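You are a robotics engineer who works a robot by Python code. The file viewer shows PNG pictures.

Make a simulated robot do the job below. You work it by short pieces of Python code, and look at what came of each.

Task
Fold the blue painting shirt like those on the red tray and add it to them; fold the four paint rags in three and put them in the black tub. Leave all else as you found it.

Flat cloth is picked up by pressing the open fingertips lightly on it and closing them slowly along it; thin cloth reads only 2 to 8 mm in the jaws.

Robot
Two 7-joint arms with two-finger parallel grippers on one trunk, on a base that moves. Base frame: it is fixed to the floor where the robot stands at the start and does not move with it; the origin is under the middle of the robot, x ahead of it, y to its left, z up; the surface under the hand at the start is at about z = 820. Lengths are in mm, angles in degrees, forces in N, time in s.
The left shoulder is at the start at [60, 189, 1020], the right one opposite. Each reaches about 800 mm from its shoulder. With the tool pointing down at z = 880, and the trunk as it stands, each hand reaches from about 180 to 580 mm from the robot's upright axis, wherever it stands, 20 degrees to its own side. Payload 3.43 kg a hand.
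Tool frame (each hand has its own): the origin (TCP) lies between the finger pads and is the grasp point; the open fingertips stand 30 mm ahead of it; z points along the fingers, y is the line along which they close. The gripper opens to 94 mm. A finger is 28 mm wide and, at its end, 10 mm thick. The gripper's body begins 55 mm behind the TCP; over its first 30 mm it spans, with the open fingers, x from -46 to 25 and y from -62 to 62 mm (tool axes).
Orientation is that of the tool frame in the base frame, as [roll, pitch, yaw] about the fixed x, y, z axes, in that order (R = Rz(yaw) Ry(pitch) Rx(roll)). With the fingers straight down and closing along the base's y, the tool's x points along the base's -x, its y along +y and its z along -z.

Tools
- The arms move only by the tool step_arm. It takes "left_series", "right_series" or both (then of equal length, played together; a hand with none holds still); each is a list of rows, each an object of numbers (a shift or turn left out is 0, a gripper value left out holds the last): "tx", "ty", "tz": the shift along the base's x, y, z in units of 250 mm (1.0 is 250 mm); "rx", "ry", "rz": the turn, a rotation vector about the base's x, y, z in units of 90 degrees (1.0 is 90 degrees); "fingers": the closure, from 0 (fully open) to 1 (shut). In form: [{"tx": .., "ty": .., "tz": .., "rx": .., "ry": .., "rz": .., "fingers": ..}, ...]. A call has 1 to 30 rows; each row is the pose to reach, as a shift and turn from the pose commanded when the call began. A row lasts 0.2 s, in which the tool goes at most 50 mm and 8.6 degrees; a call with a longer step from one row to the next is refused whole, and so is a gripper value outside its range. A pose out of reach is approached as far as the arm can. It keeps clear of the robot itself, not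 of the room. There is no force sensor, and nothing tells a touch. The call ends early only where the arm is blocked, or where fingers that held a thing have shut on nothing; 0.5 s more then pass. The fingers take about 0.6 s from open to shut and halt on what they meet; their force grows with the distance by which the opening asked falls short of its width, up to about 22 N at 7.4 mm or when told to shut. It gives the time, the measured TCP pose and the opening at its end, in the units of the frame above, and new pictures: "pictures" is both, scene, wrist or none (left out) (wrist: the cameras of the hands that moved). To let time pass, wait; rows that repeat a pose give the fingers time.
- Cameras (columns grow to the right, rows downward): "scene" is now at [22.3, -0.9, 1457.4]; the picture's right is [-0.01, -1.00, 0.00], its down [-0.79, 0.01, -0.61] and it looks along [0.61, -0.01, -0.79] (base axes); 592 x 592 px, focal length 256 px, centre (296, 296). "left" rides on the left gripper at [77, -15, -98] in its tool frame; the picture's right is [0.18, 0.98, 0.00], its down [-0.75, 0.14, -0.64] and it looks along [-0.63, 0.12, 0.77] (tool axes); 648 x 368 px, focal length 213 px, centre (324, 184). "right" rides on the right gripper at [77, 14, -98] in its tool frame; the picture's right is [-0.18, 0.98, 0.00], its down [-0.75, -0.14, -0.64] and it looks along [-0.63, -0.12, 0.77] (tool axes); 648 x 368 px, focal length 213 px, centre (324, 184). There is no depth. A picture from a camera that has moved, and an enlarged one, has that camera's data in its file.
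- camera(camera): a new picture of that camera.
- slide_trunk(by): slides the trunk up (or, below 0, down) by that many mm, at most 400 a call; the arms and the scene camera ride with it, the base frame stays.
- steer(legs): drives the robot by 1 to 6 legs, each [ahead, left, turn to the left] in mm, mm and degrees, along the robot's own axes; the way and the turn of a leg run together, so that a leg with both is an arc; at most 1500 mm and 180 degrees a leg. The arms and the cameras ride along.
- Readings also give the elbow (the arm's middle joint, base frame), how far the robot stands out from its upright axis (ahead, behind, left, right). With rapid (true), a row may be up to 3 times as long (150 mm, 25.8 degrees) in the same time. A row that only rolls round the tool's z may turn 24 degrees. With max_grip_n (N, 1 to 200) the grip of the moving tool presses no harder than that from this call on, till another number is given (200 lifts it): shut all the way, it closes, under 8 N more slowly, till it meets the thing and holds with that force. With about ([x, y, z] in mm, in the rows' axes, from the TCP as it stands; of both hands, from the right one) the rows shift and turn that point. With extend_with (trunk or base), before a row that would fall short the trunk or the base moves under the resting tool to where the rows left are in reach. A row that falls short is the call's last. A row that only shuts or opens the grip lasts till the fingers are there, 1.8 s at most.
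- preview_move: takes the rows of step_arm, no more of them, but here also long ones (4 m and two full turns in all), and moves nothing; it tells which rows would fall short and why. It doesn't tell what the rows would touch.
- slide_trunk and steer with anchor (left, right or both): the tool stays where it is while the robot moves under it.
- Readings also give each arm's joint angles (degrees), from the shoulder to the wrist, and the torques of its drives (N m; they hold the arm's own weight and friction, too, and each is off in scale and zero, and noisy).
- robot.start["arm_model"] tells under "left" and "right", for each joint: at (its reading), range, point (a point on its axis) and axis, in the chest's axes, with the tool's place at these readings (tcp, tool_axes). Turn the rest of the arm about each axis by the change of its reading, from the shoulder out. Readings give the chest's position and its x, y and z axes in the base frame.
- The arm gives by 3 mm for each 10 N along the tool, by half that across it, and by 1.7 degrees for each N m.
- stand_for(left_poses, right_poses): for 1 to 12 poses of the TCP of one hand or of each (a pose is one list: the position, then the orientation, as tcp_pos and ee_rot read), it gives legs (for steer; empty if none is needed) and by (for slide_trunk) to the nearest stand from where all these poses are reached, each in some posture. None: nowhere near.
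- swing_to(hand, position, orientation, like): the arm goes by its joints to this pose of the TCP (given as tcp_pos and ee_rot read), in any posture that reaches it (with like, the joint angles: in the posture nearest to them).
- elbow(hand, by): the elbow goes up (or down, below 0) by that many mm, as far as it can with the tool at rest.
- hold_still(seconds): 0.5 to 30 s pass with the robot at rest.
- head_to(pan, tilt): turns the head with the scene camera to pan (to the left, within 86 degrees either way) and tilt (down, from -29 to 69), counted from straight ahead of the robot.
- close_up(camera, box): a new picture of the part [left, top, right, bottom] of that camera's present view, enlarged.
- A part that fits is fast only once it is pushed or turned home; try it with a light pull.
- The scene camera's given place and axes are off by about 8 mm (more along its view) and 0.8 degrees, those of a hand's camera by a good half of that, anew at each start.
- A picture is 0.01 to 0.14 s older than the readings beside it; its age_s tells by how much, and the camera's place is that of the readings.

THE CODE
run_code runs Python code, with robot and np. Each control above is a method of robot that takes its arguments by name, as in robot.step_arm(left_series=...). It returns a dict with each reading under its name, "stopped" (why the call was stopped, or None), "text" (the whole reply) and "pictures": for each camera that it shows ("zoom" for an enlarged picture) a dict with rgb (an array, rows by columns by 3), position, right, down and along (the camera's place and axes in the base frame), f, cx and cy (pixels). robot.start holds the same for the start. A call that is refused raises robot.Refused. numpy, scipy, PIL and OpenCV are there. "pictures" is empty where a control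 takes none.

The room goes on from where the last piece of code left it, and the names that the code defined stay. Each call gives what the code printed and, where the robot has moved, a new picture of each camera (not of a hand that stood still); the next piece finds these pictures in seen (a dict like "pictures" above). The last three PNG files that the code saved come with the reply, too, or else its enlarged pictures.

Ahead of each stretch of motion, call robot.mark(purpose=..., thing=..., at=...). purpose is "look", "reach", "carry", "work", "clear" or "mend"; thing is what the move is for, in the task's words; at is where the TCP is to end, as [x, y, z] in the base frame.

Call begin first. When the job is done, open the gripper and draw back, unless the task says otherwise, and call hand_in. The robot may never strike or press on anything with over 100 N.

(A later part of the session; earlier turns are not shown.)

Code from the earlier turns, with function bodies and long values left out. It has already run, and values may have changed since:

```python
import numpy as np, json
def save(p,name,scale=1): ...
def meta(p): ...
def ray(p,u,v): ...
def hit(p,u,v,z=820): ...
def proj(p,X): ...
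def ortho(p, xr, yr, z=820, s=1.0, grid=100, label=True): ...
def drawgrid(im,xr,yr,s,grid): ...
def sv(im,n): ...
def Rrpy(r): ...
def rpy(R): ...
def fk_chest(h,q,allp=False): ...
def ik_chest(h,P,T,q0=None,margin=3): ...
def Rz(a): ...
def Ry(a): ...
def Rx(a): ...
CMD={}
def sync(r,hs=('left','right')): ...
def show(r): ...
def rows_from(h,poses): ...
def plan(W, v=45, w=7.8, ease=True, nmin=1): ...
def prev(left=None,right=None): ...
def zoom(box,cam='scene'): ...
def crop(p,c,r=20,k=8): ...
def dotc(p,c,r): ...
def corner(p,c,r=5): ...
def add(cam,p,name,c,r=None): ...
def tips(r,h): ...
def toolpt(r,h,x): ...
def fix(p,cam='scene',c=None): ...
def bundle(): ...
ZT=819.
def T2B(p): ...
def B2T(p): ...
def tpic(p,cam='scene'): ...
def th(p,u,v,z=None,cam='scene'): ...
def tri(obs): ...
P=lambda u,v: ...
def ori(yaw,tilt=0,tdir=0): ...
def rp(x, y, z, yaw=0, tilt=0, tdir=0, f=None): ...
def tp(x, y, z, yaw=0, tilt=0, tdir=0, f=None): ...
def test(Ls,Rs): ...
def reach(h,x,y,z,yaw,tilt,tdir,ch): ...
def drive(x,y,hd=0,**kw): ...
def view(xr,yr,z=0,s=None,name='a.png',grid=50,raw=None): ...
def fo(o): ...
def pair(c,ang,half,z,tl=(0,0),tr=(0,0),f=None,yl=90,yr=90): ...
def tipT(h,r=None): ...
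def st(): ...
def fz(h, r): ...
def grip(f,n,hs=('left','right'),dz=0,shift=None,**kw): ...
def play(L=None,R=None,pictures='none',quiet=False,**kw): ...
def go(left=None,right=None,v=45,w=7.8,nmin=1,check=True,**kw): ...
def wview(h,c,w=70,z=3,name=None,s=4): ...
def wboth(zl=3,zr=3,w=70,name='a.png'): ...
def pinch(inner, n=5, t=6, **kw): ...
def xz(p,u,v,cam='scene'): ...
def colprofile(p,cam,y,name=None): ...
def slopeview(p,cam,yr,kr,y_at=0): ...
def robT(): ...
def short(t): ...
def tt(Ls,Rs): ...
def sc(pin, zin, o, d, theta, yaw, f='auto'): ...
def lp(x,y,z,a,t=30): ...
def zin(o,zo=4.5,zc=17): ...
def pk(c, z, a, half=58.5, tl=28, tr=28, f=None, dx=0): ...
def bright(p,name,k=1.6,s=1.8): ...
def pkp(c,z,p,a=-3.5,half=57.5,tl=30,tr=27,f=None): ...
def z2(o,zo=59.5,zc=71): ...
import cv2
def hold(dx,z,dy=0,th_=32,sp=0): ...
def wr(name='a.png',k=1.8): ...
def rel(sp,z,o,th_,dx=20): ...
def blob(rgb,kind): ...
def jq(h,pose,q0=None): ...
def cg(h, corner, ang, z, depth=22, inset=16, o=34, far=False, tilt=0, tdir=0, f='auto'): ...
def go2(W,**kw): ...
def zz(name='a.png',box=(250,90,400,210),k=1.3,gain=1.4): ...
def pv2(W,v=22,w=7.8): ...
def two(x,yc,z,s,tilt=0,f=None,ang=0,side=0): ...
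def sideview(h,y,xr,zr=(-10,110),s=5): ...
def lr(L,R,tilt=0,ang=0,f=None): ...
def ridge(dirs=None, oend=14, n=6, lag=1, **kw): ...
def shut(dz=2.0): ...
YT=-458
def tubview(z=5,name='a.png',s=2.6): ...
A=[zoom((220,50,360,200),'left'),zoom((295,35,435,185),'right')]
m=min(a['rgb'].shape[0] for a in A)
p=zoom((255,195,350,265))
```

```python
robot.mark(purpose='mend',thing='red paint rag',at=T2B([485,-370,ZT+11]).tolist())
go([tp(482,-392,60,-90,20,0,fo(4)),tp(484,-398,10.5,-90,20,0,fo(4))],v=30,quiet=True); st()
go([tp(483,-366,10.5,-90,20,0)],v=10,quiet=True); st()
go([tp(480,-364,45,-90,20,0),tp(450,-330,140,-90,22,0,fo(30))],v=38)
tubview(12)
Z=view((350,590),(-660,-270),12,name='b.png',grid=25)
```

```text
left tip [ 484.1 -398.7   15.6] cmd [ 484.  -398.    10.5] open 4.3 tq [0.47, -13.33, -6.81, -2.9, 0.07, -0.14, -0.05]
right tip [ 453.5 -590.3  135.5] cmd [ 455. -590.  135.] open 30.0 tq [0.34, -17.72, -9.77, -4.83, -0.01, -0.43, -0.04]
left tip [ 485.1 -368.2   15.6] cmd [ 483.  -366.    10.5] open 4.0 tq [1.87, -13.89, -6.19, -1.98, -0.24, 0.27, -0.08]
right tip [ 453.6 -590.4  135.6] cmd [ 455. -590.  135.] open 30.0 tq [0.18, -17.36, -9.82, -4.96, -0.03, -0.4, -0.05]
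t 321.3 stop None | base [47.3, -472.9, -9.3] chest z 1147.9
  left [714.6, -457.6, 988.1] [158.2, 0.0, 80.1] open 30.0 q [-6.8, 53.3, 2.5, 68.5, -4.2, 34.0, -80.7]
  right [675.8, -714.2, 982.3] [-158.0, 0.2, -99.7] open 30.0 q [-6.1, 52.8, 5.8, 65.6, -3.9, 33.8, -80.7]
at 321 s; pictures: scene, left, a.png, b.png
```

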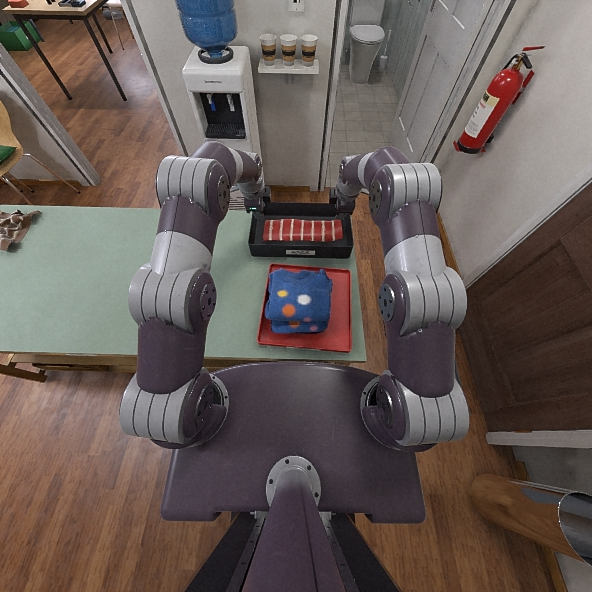

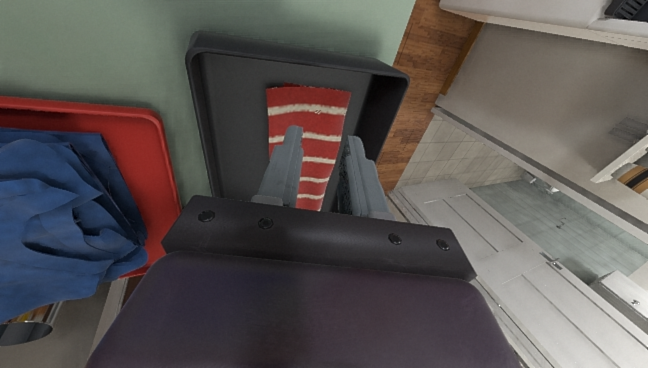

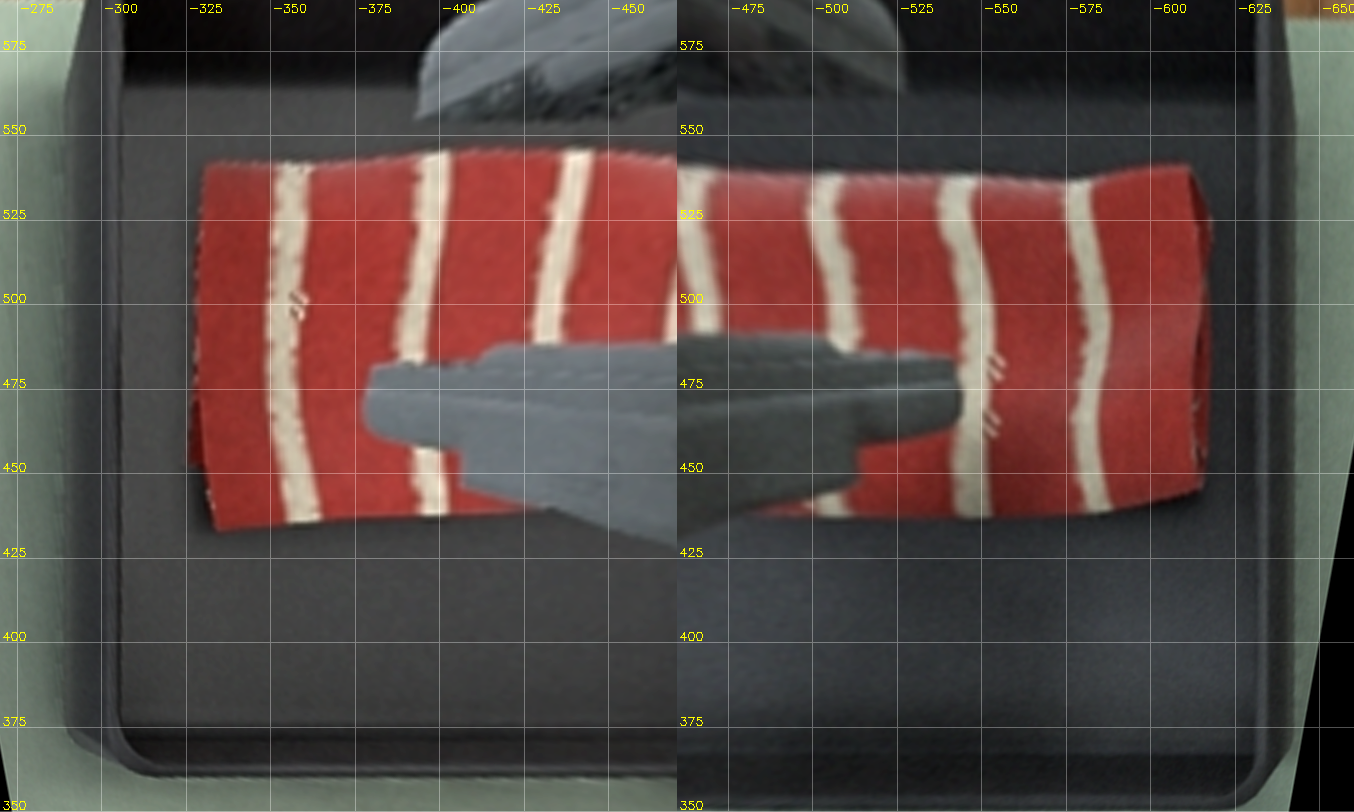

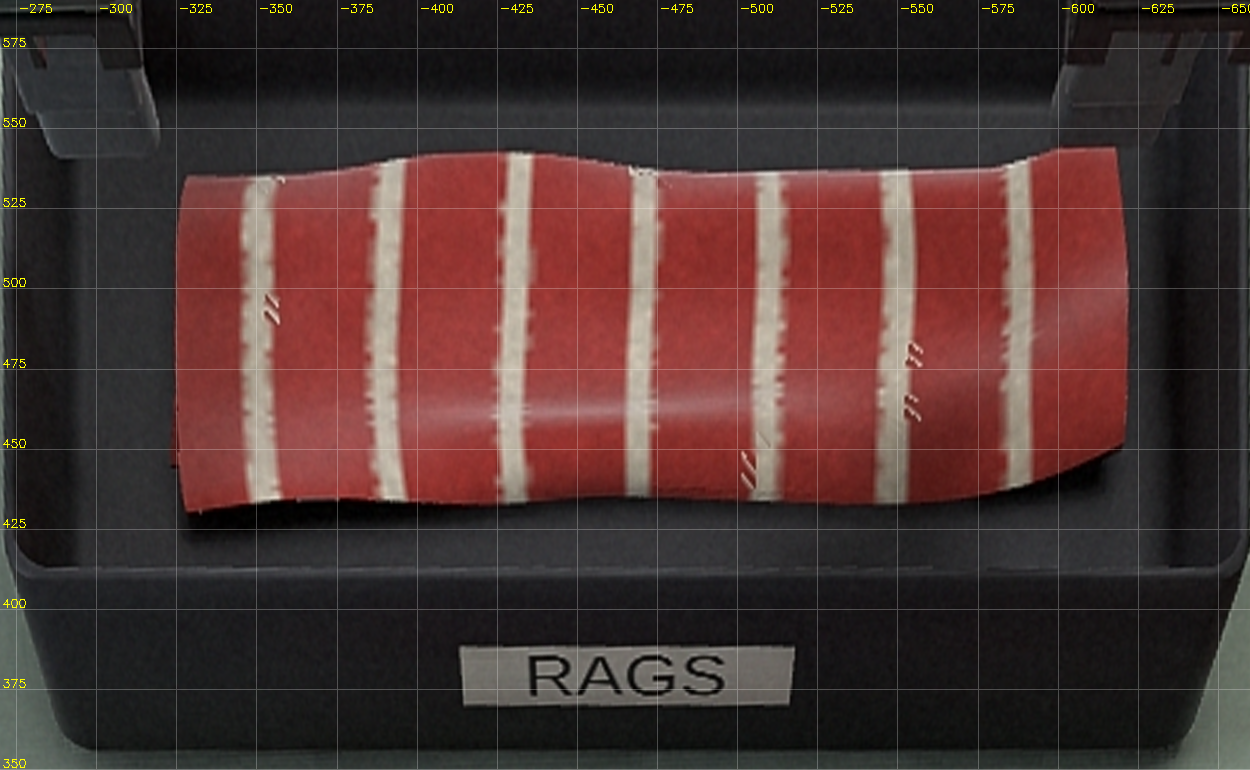

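```python
robot.mark(purpose='reach',thing='brown paint rag',at=T2B([450,800,ZT+140]).tolist())
r=drive(-207,660); st()
Z=view((330,590),(530,810),3,name='a.png',grid=25,raw='b.png')
wr('c.png')
```

```text
t 327.1 stop None | base [242.7, 613.7, -9.8] chest z 1148.1
  left [912.1, 625.4, 987.1] [158.3, -0.1, 79.6] open 30.0 q [-6.8, 53.5, 2.4, 68.3, -4.2, 34.1, -80.7]
  right [871.0, 369.1, 982.4] [-158.1, 0.1, -100.2] open 30.0 q [-6.1, 53.0, 5.7, 65.4, -4.2, 34.1, -80.5]
table pose [-2.050e+02  6.458e+02 -2.000e-01]
left tip [460.8 770.2 140.2] cmd [460.8 770.2 140.2] open 30.0 tq [0.42, -17.21, -10.42, -5.26, -0.08, -0.47, -0.04]
right tip [463.6 510.6 135.6] cmd [463.6 510.6 135.6] open 30.0 tq [0.28, -17.02, -10.02, -5.19, 0.07, -0.41, -0.1]
at 327 s; pictures: scene, right, left, a.png, b.png, c.png
```

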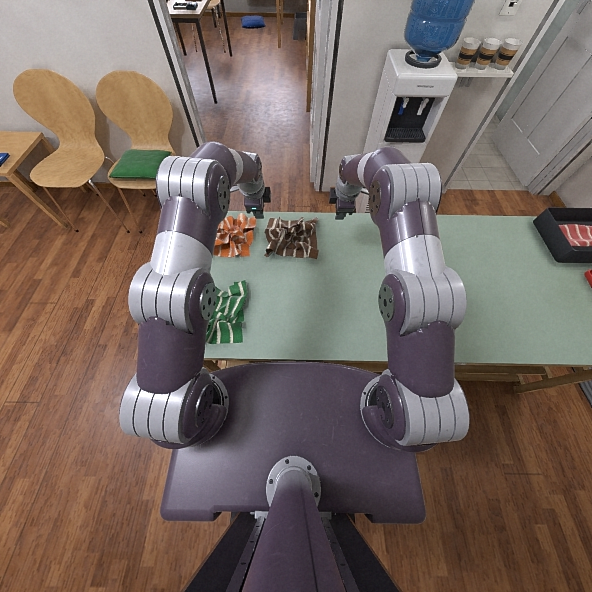

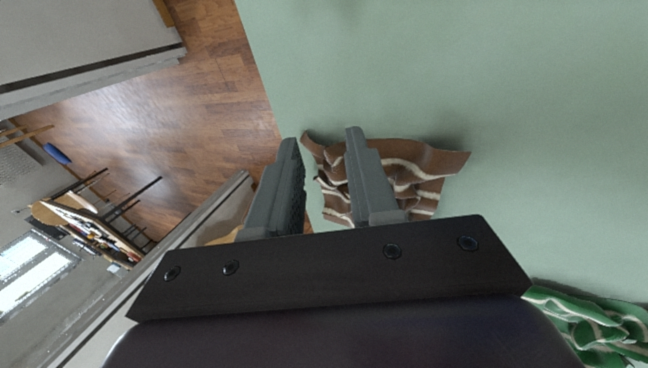

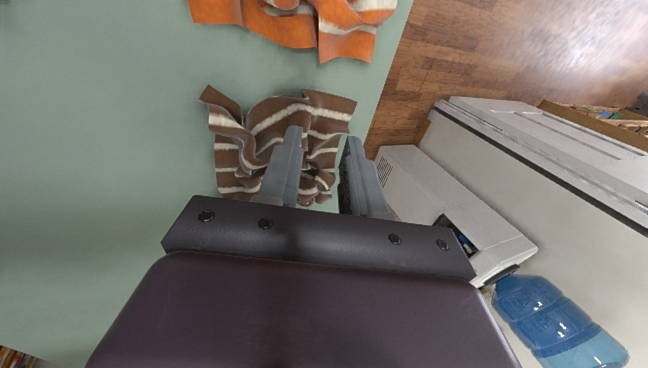

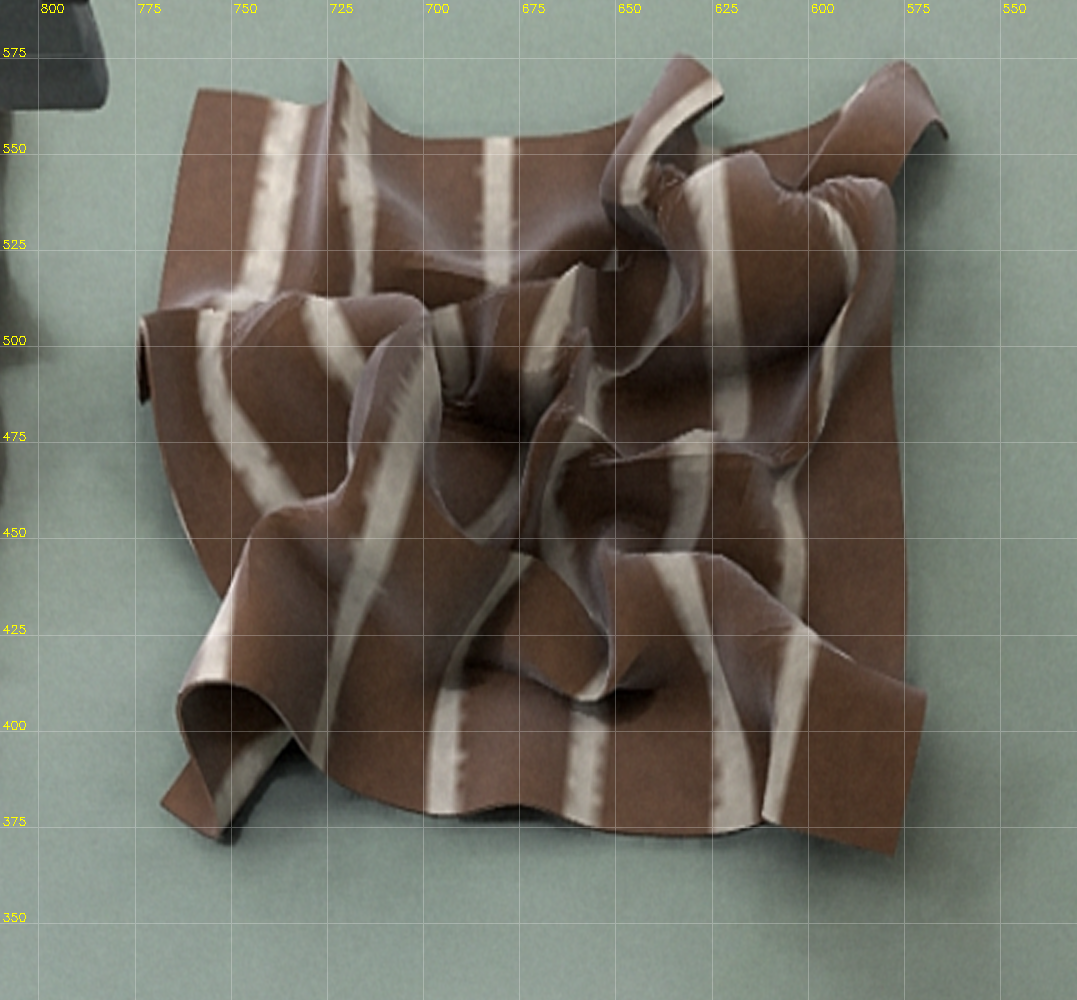

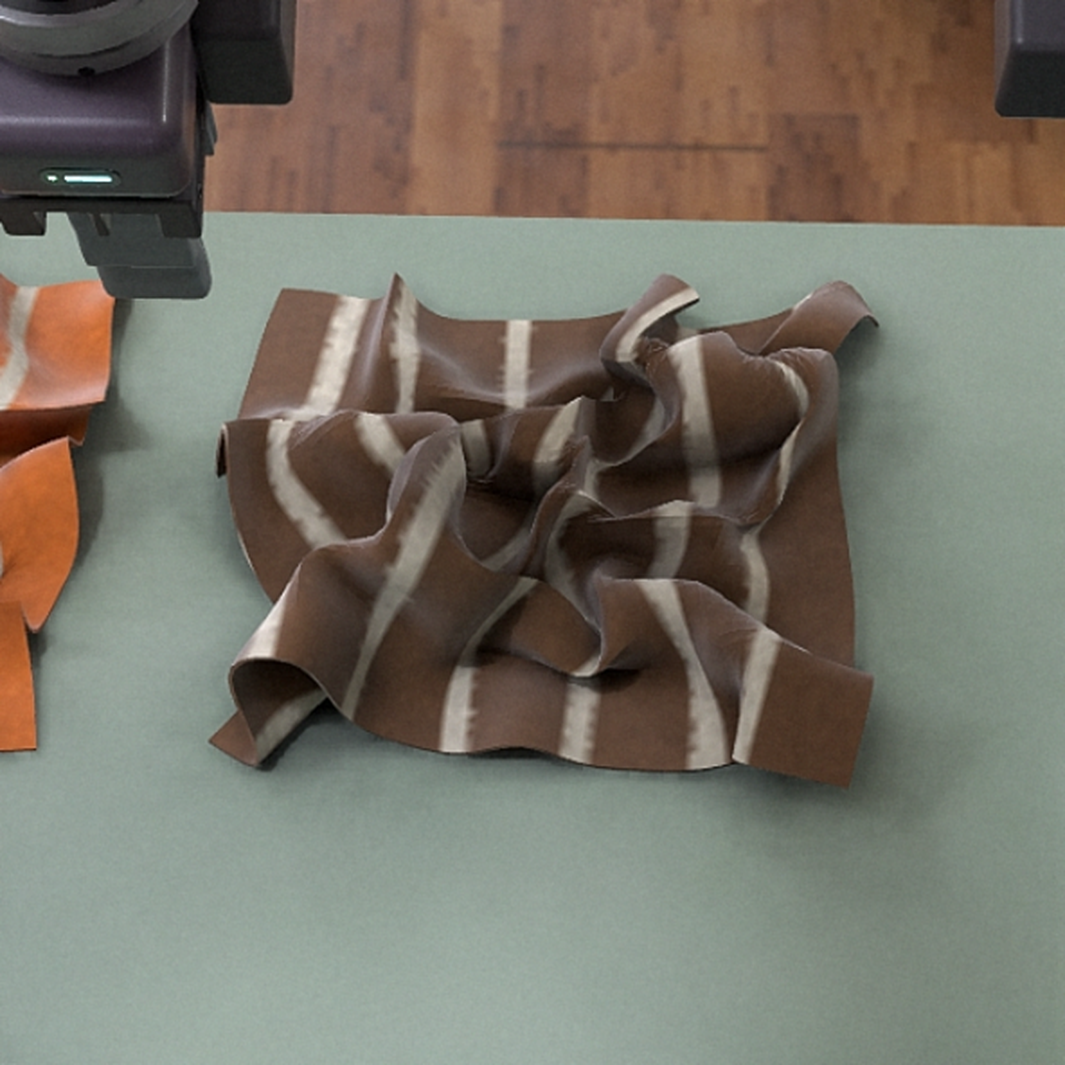

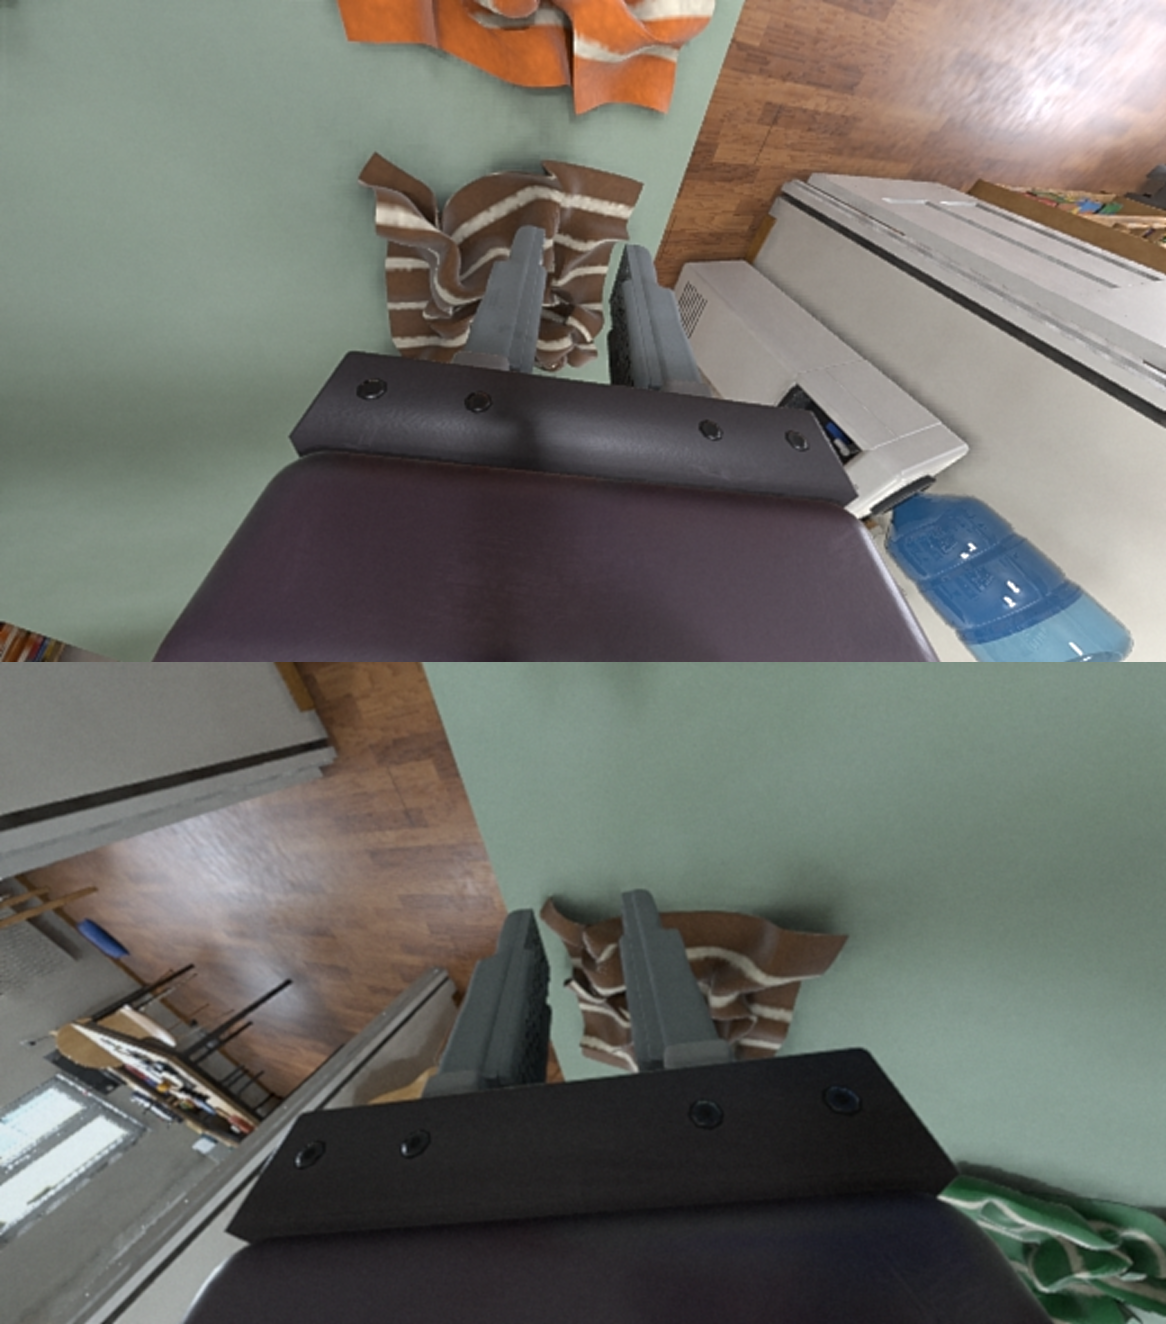

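```python
pl=robot.camera(camera='left')['pictures']['left']; pr=robot.camera(camera='right')['pictures']['right']
qL=tpic(pl,'left'); qR=tpic(pr,'right'); qZ=tpic(Z); k=1/1.8
def T3(name,q,a,b):
    X,e=tri([(q,np.array(a)*k),(qZ,np.array(b)*k)]); print(name,(X-[0,0,ZT]).round(1),e)
T3('R corner',qR,(848,936-662),(849,788)); T3('R stripe',qR,(826,974-662),(735,763)); T3('R crest',qR,(770,922-662),(873,677))
T3('L corner',qL,(376,152),(210,741)); T3('L fold',qL,(359,179),(262,767)); T3('L arch',qL,(377,218),(255,660))
A=[zoom((180,70,280,170),'left'),zoom((390,120,490,220),'right')]
sv(np.hstack([np.clip(cv2.resize(a['rgb'],(620,620),interpolation=cv2.INTER_CUBIC)*1.4,0,255).astype(np.uint8) for a in A]),'a.png')
```

```text
R corner [357.2 580.3  18.8] [array([ 1.3, -1.3]), array([-2.3, -2.2])]
R stripe [364.  611.7  18.3] [array([-0.5,  0.4]), array([0.8, 0.9])]
R crest [398.4 572.3  18.9] [array([ 1.3, -1.4]), array([-2.3, -2.6])]
L corner [387.1 766.5  -1.8] [array([-1.9, -2.8]), array([ 4.5, -2.9])]
L fold [376.1 750.5  -0. ] [array([-1.6, -2.1]), array([ 3.7, -2.5])]
L arch [383.8 747.9  42.3] [array([-3.3, -3.9]), array([ 6.4, -5.2])]
at 327 s; pictures: a.png
```

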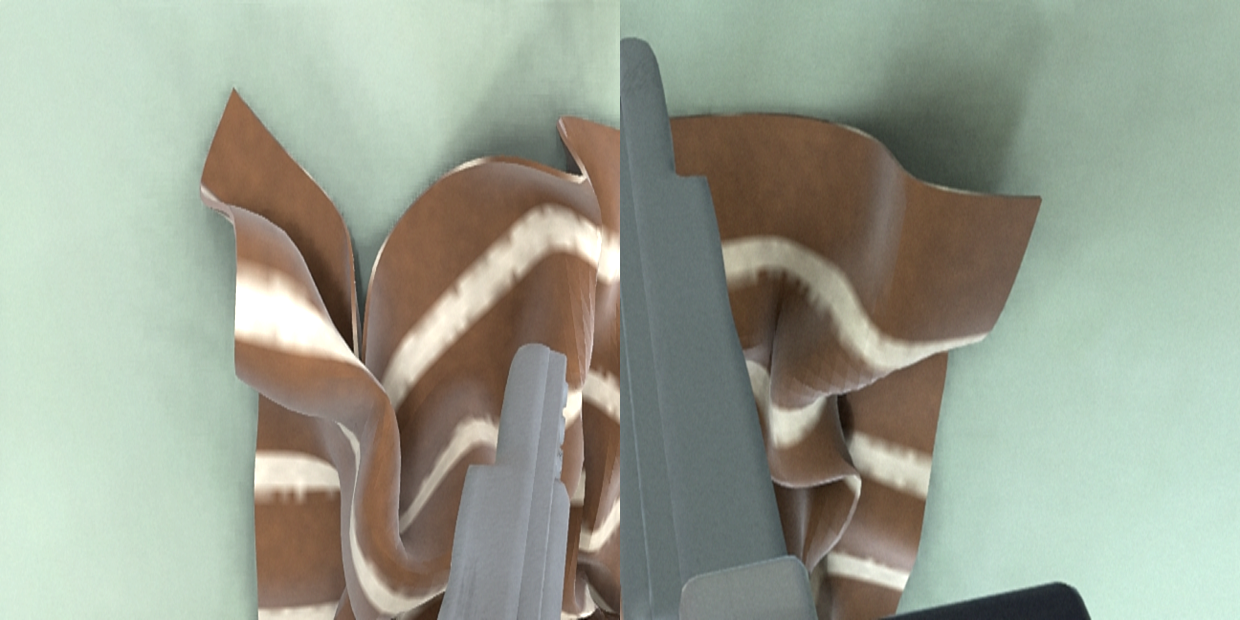

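```python
robot.mark(purpose='reach',thing='brown paint rag',at=T2B([382,768,ZT+3]).tolist())
PRb=(385,590)
go([tp(400,772,75,-100,8,0,fo(12)),tp(381,769,30,-105,0,0,fo(3)),tp(381,768,2.2,-105,0,0,fo(3))],
   [sc((420,560),95,34,-8,20,82),sc(PRb,55,36,-12,20,78),sc(PRb,42,36,-12,20,78)],v=28,quiet=True); st()
go([tp(338,782,2.0,-95)],v=15,quiet=True)
go([tp(339,781,12,-95,f=fo(6)),tp(356,778,22,-95,f=fo(44))],v=10); st()
wboth(3,19,w=60)
Z=view((300,520),(540,830),3,name='b.png',grid=25)
```

```text
left tip [382.5 768.3   5.3] cmd [381.  768.    2.2] open 3.3 tq [0.61, -13.7, -6.36, -1.76, -0.13, 0.41, -0.09]
right tip [369.2 594.1  35.8] cmd [368.5 593.5  35.8] open 36.0 tq [0.43, -15.5, -9.05, -3.89, -0.01, -0.11, -0.06]
t 332.7 stop None | base [242.7, 613.6, -9.8] chest z 1148.1
  left [821.1, 650.0, 870.8] [-179.8, 0.3, 75.2] open 43.6 q [-6.1, 59.9, 7.9, 70.3, 0.4, 42.0, -89.0]
  right [793.7, 469.3, 883.0] [-159.8, -0.1, -111.5] open 36.0 q [-19.6, 48.2, 20.7, 76.1, -31.8, 20.2, -30.2]
left tip [355.7 779.   21.8] cmd [356. 778.  22.] open 43.6 tq [0.34, -17.68, -9.35, -3.68, 0.01, -0.15, -0.08]
right tip [369.4 594.3  35.8] cmd [368.5 593.5  35.8] open 36.0 tq [0.24, -16.16, -8.95, -3.73, -0.08, -0.12, -0.07]
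at 333 s; pictures: scene, right, left, a.png, b.png
```

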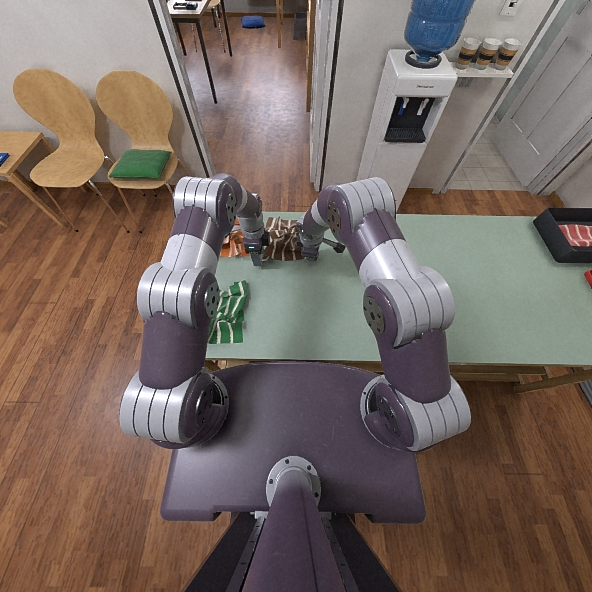

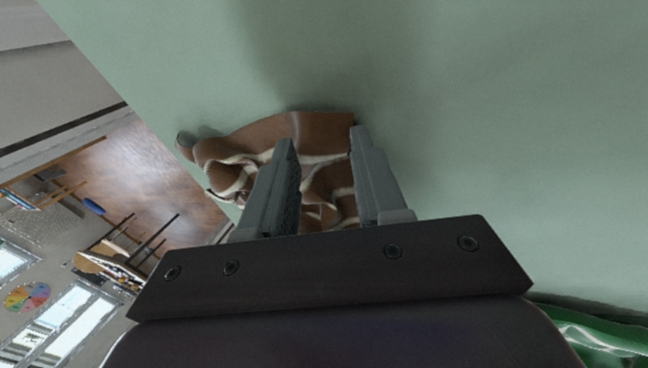

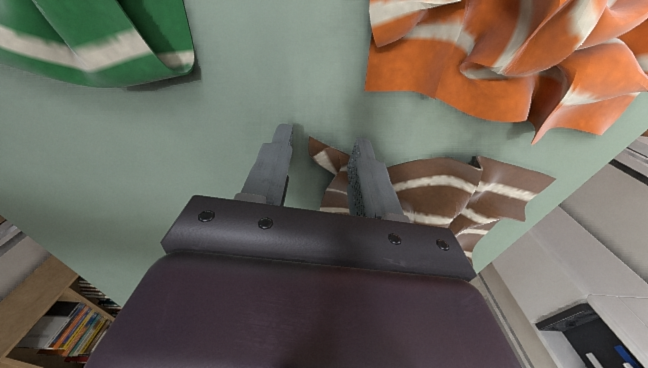

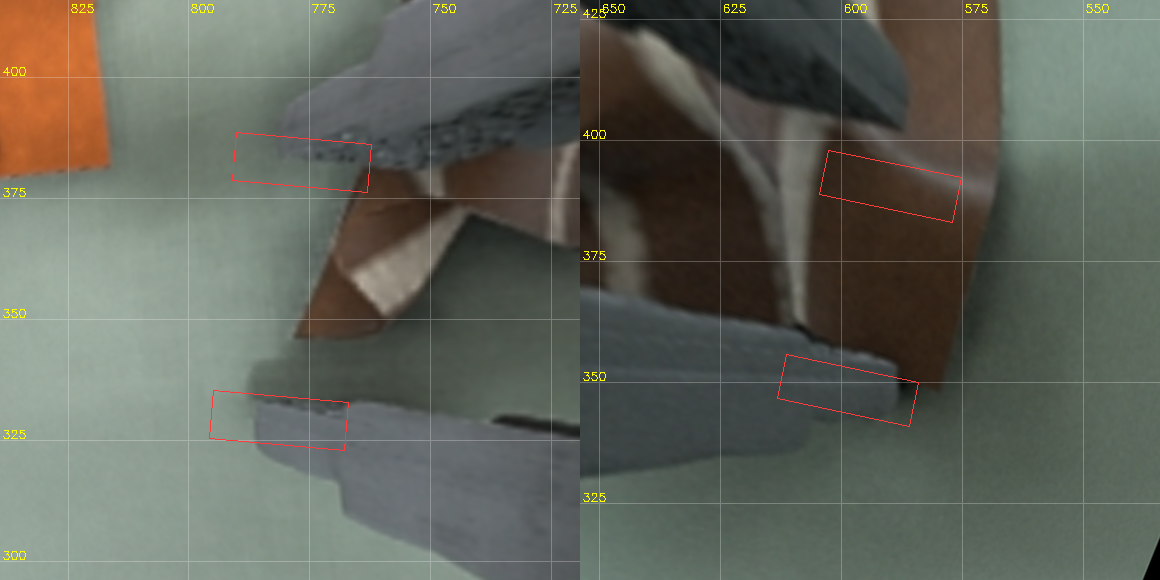

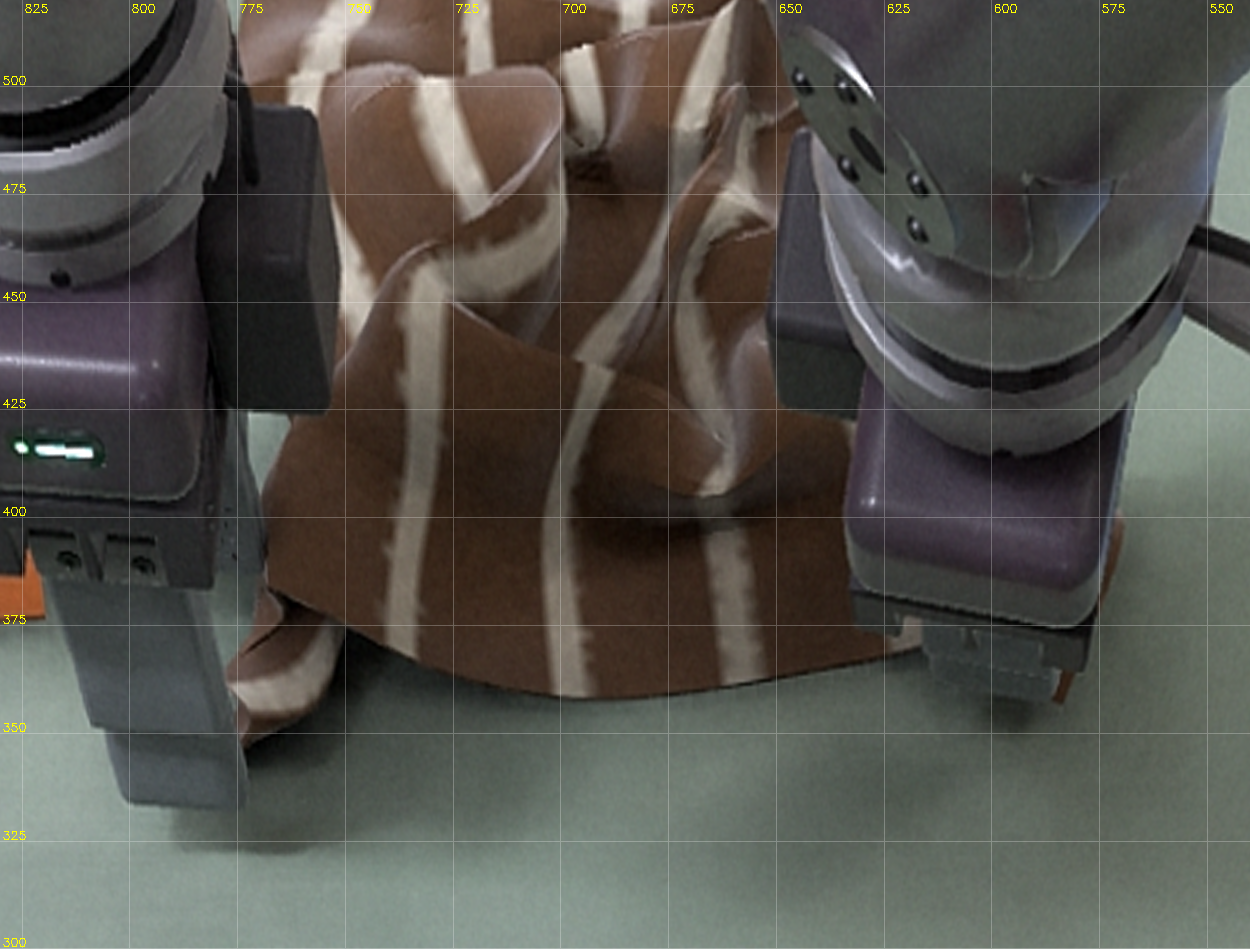

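```python
A=[zoom((285,110,395,220),'left'),zoom((240,235,290,285),'scene')]
sv(np.hstack([np.clip(cv2.resize(a['rgb'],(620,620),interpolation=cv2.INTER_CUBIC)*1.5,0,255).astype(np.uint8) for a in A]),'a.png')
```

```text
at 333 s; pictures: a.png
```

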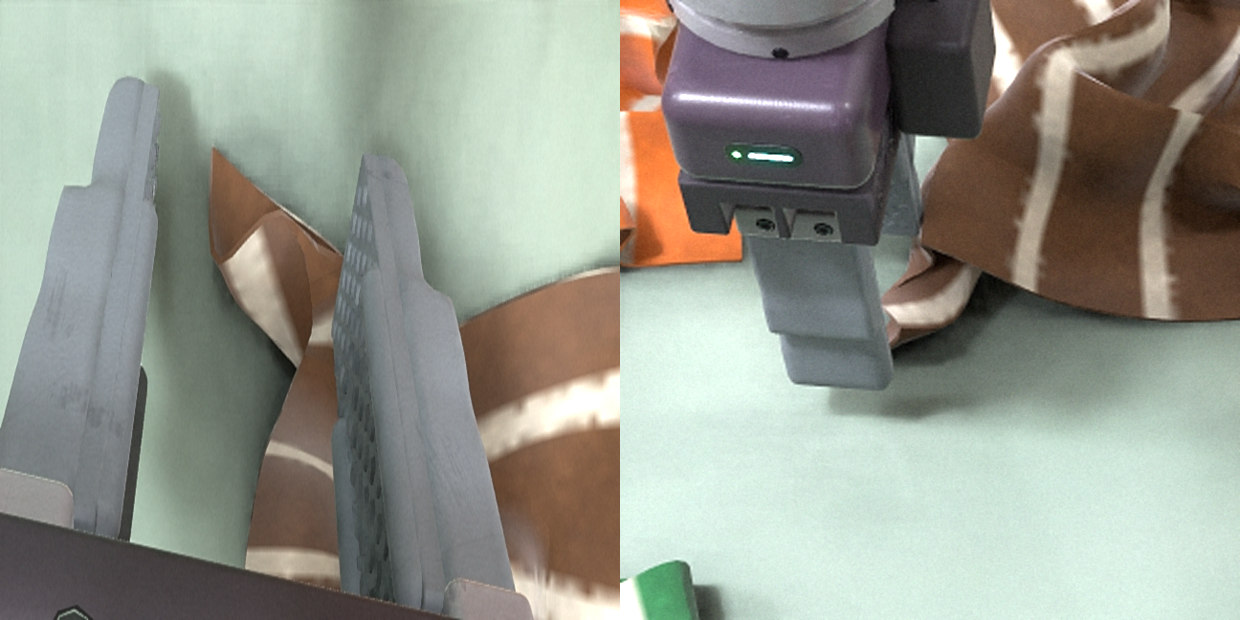

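```python
CR=(348,579.5)
robot.mark(purpose='reach',thing='brown paint rag',at=T2B([356,764,ZT+3]).tolist())
go([tp(353,768,32,-60,f=fo(42)),tp(355,764.5,20,-32,f=fo(42)),tp(355,764.5,3.2,-32,f=fo(42))],
   [cg('right',CR,-12,36,28,15,38,tilt=8,tdir=-12),cg('right',CR,-12,26,28,15,38),cg('right',CR,-12,2.6,28,15,38)],v=14,w=8.2); st()
zz(box=(245,85,405,215),k=1.2,gain=1.5)
```

```text
t 336.1 stop None | base [242.7, 613.6, -9.8] chest z 1147.9
  left [817.7, 636.2, 852.3] [180.0, 0.0, 138.2] open 43.6 q [-7.8, 62.3, 8.9, 67.9, 0.0, 40.8, -24.0]
  right [794.3, 465.4, 854.5] [-179.7, 0.2, -111.5] open 38.0 q [-15.1, 65.6, 8.0, 60.9, 0.1, 45.0, -63.4]
left tip [354.8 765.    3.3] cmd [355.  764.5   3.2] open 43.6 tq [0.22, -17.12, -9.66, -4.08, 0.02, -0.02, -0.04]
right tip [360.7 592.7   5.5] cmd [359.9 592.3   2.6] open 38.0 tq [0.89, -14.47, -7.38, -3.25, -0.19, -0.33, -0.01]
at 336 s; pictures: scene, right, left, a.png
```

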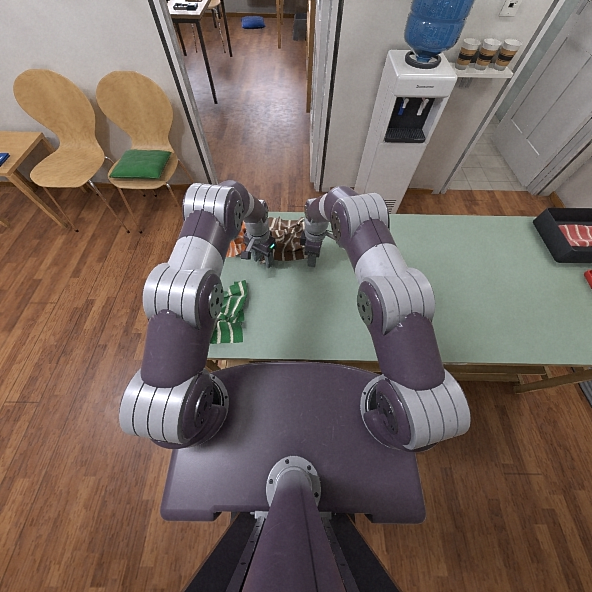

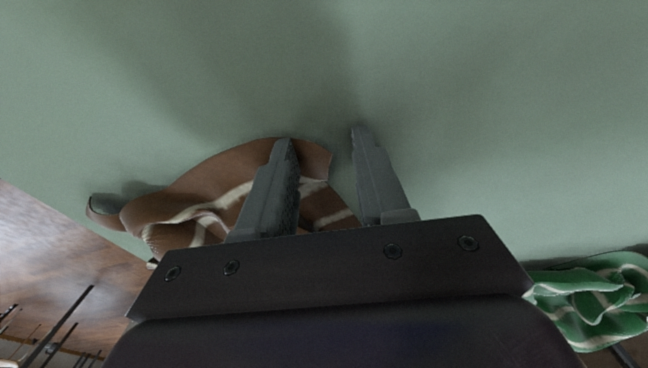

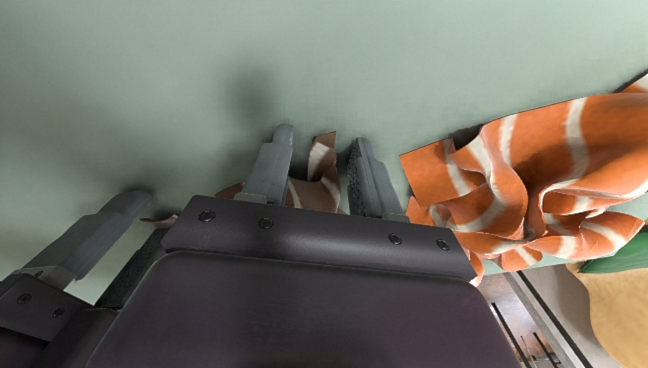

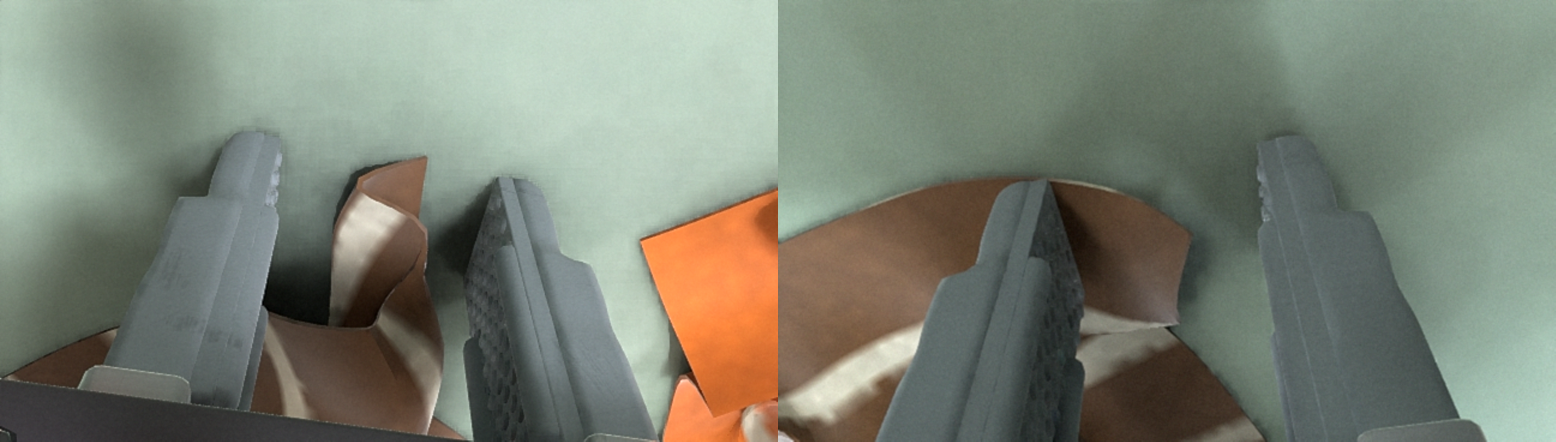

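```python
n=5
L0=CMD['left']; R0=CMD['right']; Lt=tp(350.5,767,3.2,-32)
L=[(L0[0]+(Lt[0]-L0[0])*min((i+1)/2,1),L0[1],fo(42-(42-12)*(i+1)/n)) for i in range(n)]
R=[(R0[0],R0[1],fo(38-(38-12)*(i+1)/n)) for i in range(n)]
play(L,R,quiet=True); zz('a.png',box=(245,85,405,215),k=1.2,gain=1.5)
shut(); st(); zz('b.png',box=(245,85,405,215),k=1.2,gain=1.5)
```

```text
left tip [350.8 767.2   5.5] cmd [350.5 767.    6.2] open 2.6 tq [0.4, -17.42, -9.47, -3.72, 0.06, 0.02, -0.09]
right tip [361.3 592.8   6.2] cmd [359.9 592.3   5.6] open 3.6 tq [0.53, -15.88, -8.17, -3.52, -0.09, 0.19, -0.04]
at 339 s; pictures: scene, right, left, a.png, b.png
```

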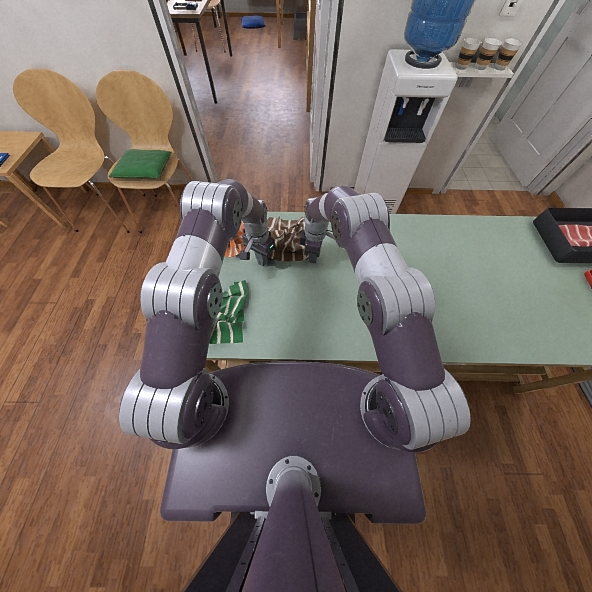

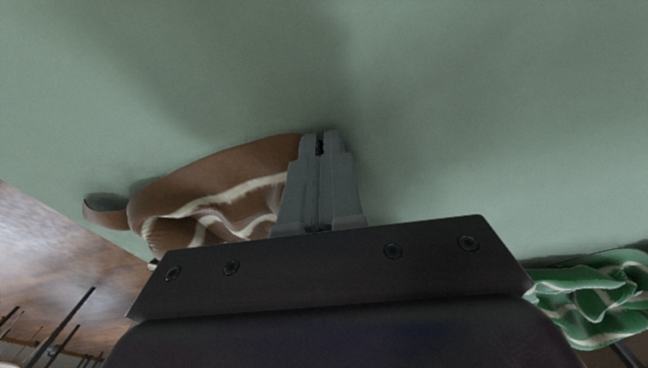

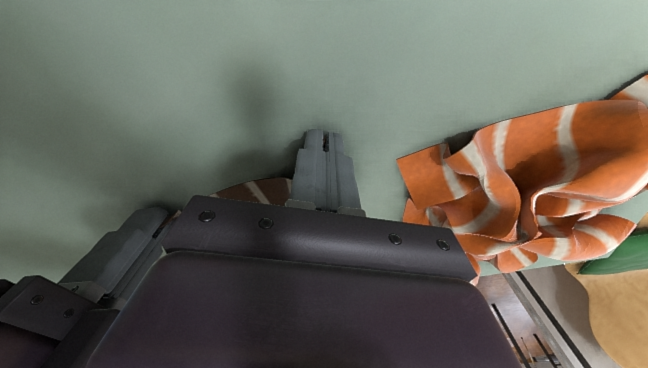

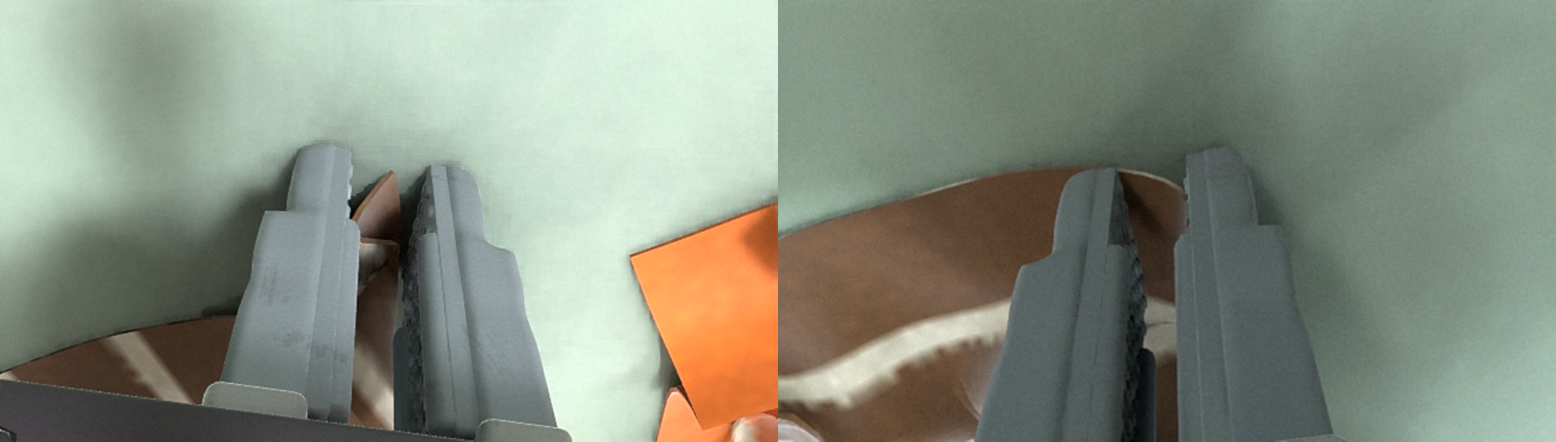

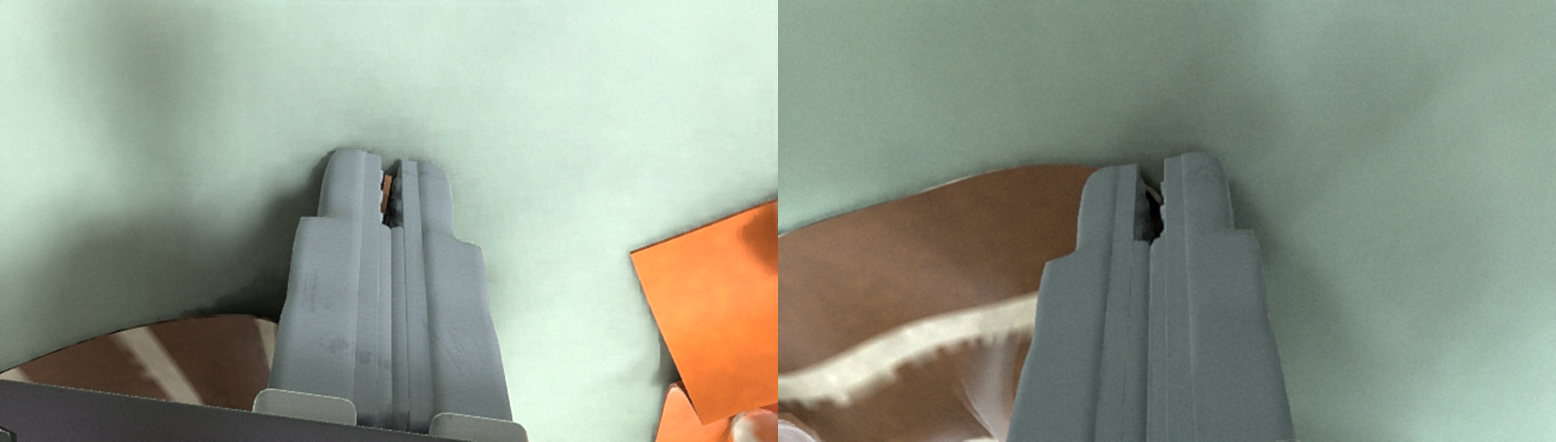

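```python
YC=615
robot.mark(purpose='carry',thing='brown paint rag',at=T2B([140,YC,ZT+310]).tolist())
go([tp(360,765,50,-50,4,0),tp(355,755,170,-78,14,0),tp(290,742,290,-90,22,0),tp(140,YC+120,312,-90,20,0)],
   [tp(365,580,50,82,4,0),tp(358,545,170,88,14,0),tp(290,510,290,90,22,0),tp(140,YC-120,312,90,20,0)],v=42); st()
p=zoom((206,180,406,380)); save(p,'a.png',1.8)
zz('b.png',box=(200,20,460,240),k=1.2,gain=1.3)
```

```text
t 342.6 stop None | base [242.7, 613.6, -9.8] chest z 1151.7
  left [591.4, 644.7, 1159.2] [159.7, -0.2, 80.1] open 2.6 q [-25.7, -14.7, 9.9, 127.0, -13.6, 40.2, -55.3]
  right [550.7, 408.1, 1158.9] [-159.8, 0.0, -99.8] open 2.3 q [-10.6, -19.3, 12.0, 128.9, -5.7, 38.6, -75.7]
left tip [140.7 735.3 312.1] cmd [140. 735. 312.] open 2.6 tq [0.62, -4.11, -5.8, -5.37, -0.19, -0.38, -0.08]
right tip [140.5 495.1 311.7] cmd [140. 495. 312.] open 2.3 tq [0.39, -3.07, -5.4, -5.2, -0.01, -0.27, -0.12]
at 345 s; pictures: scene, right, left, a.png, b.png
```

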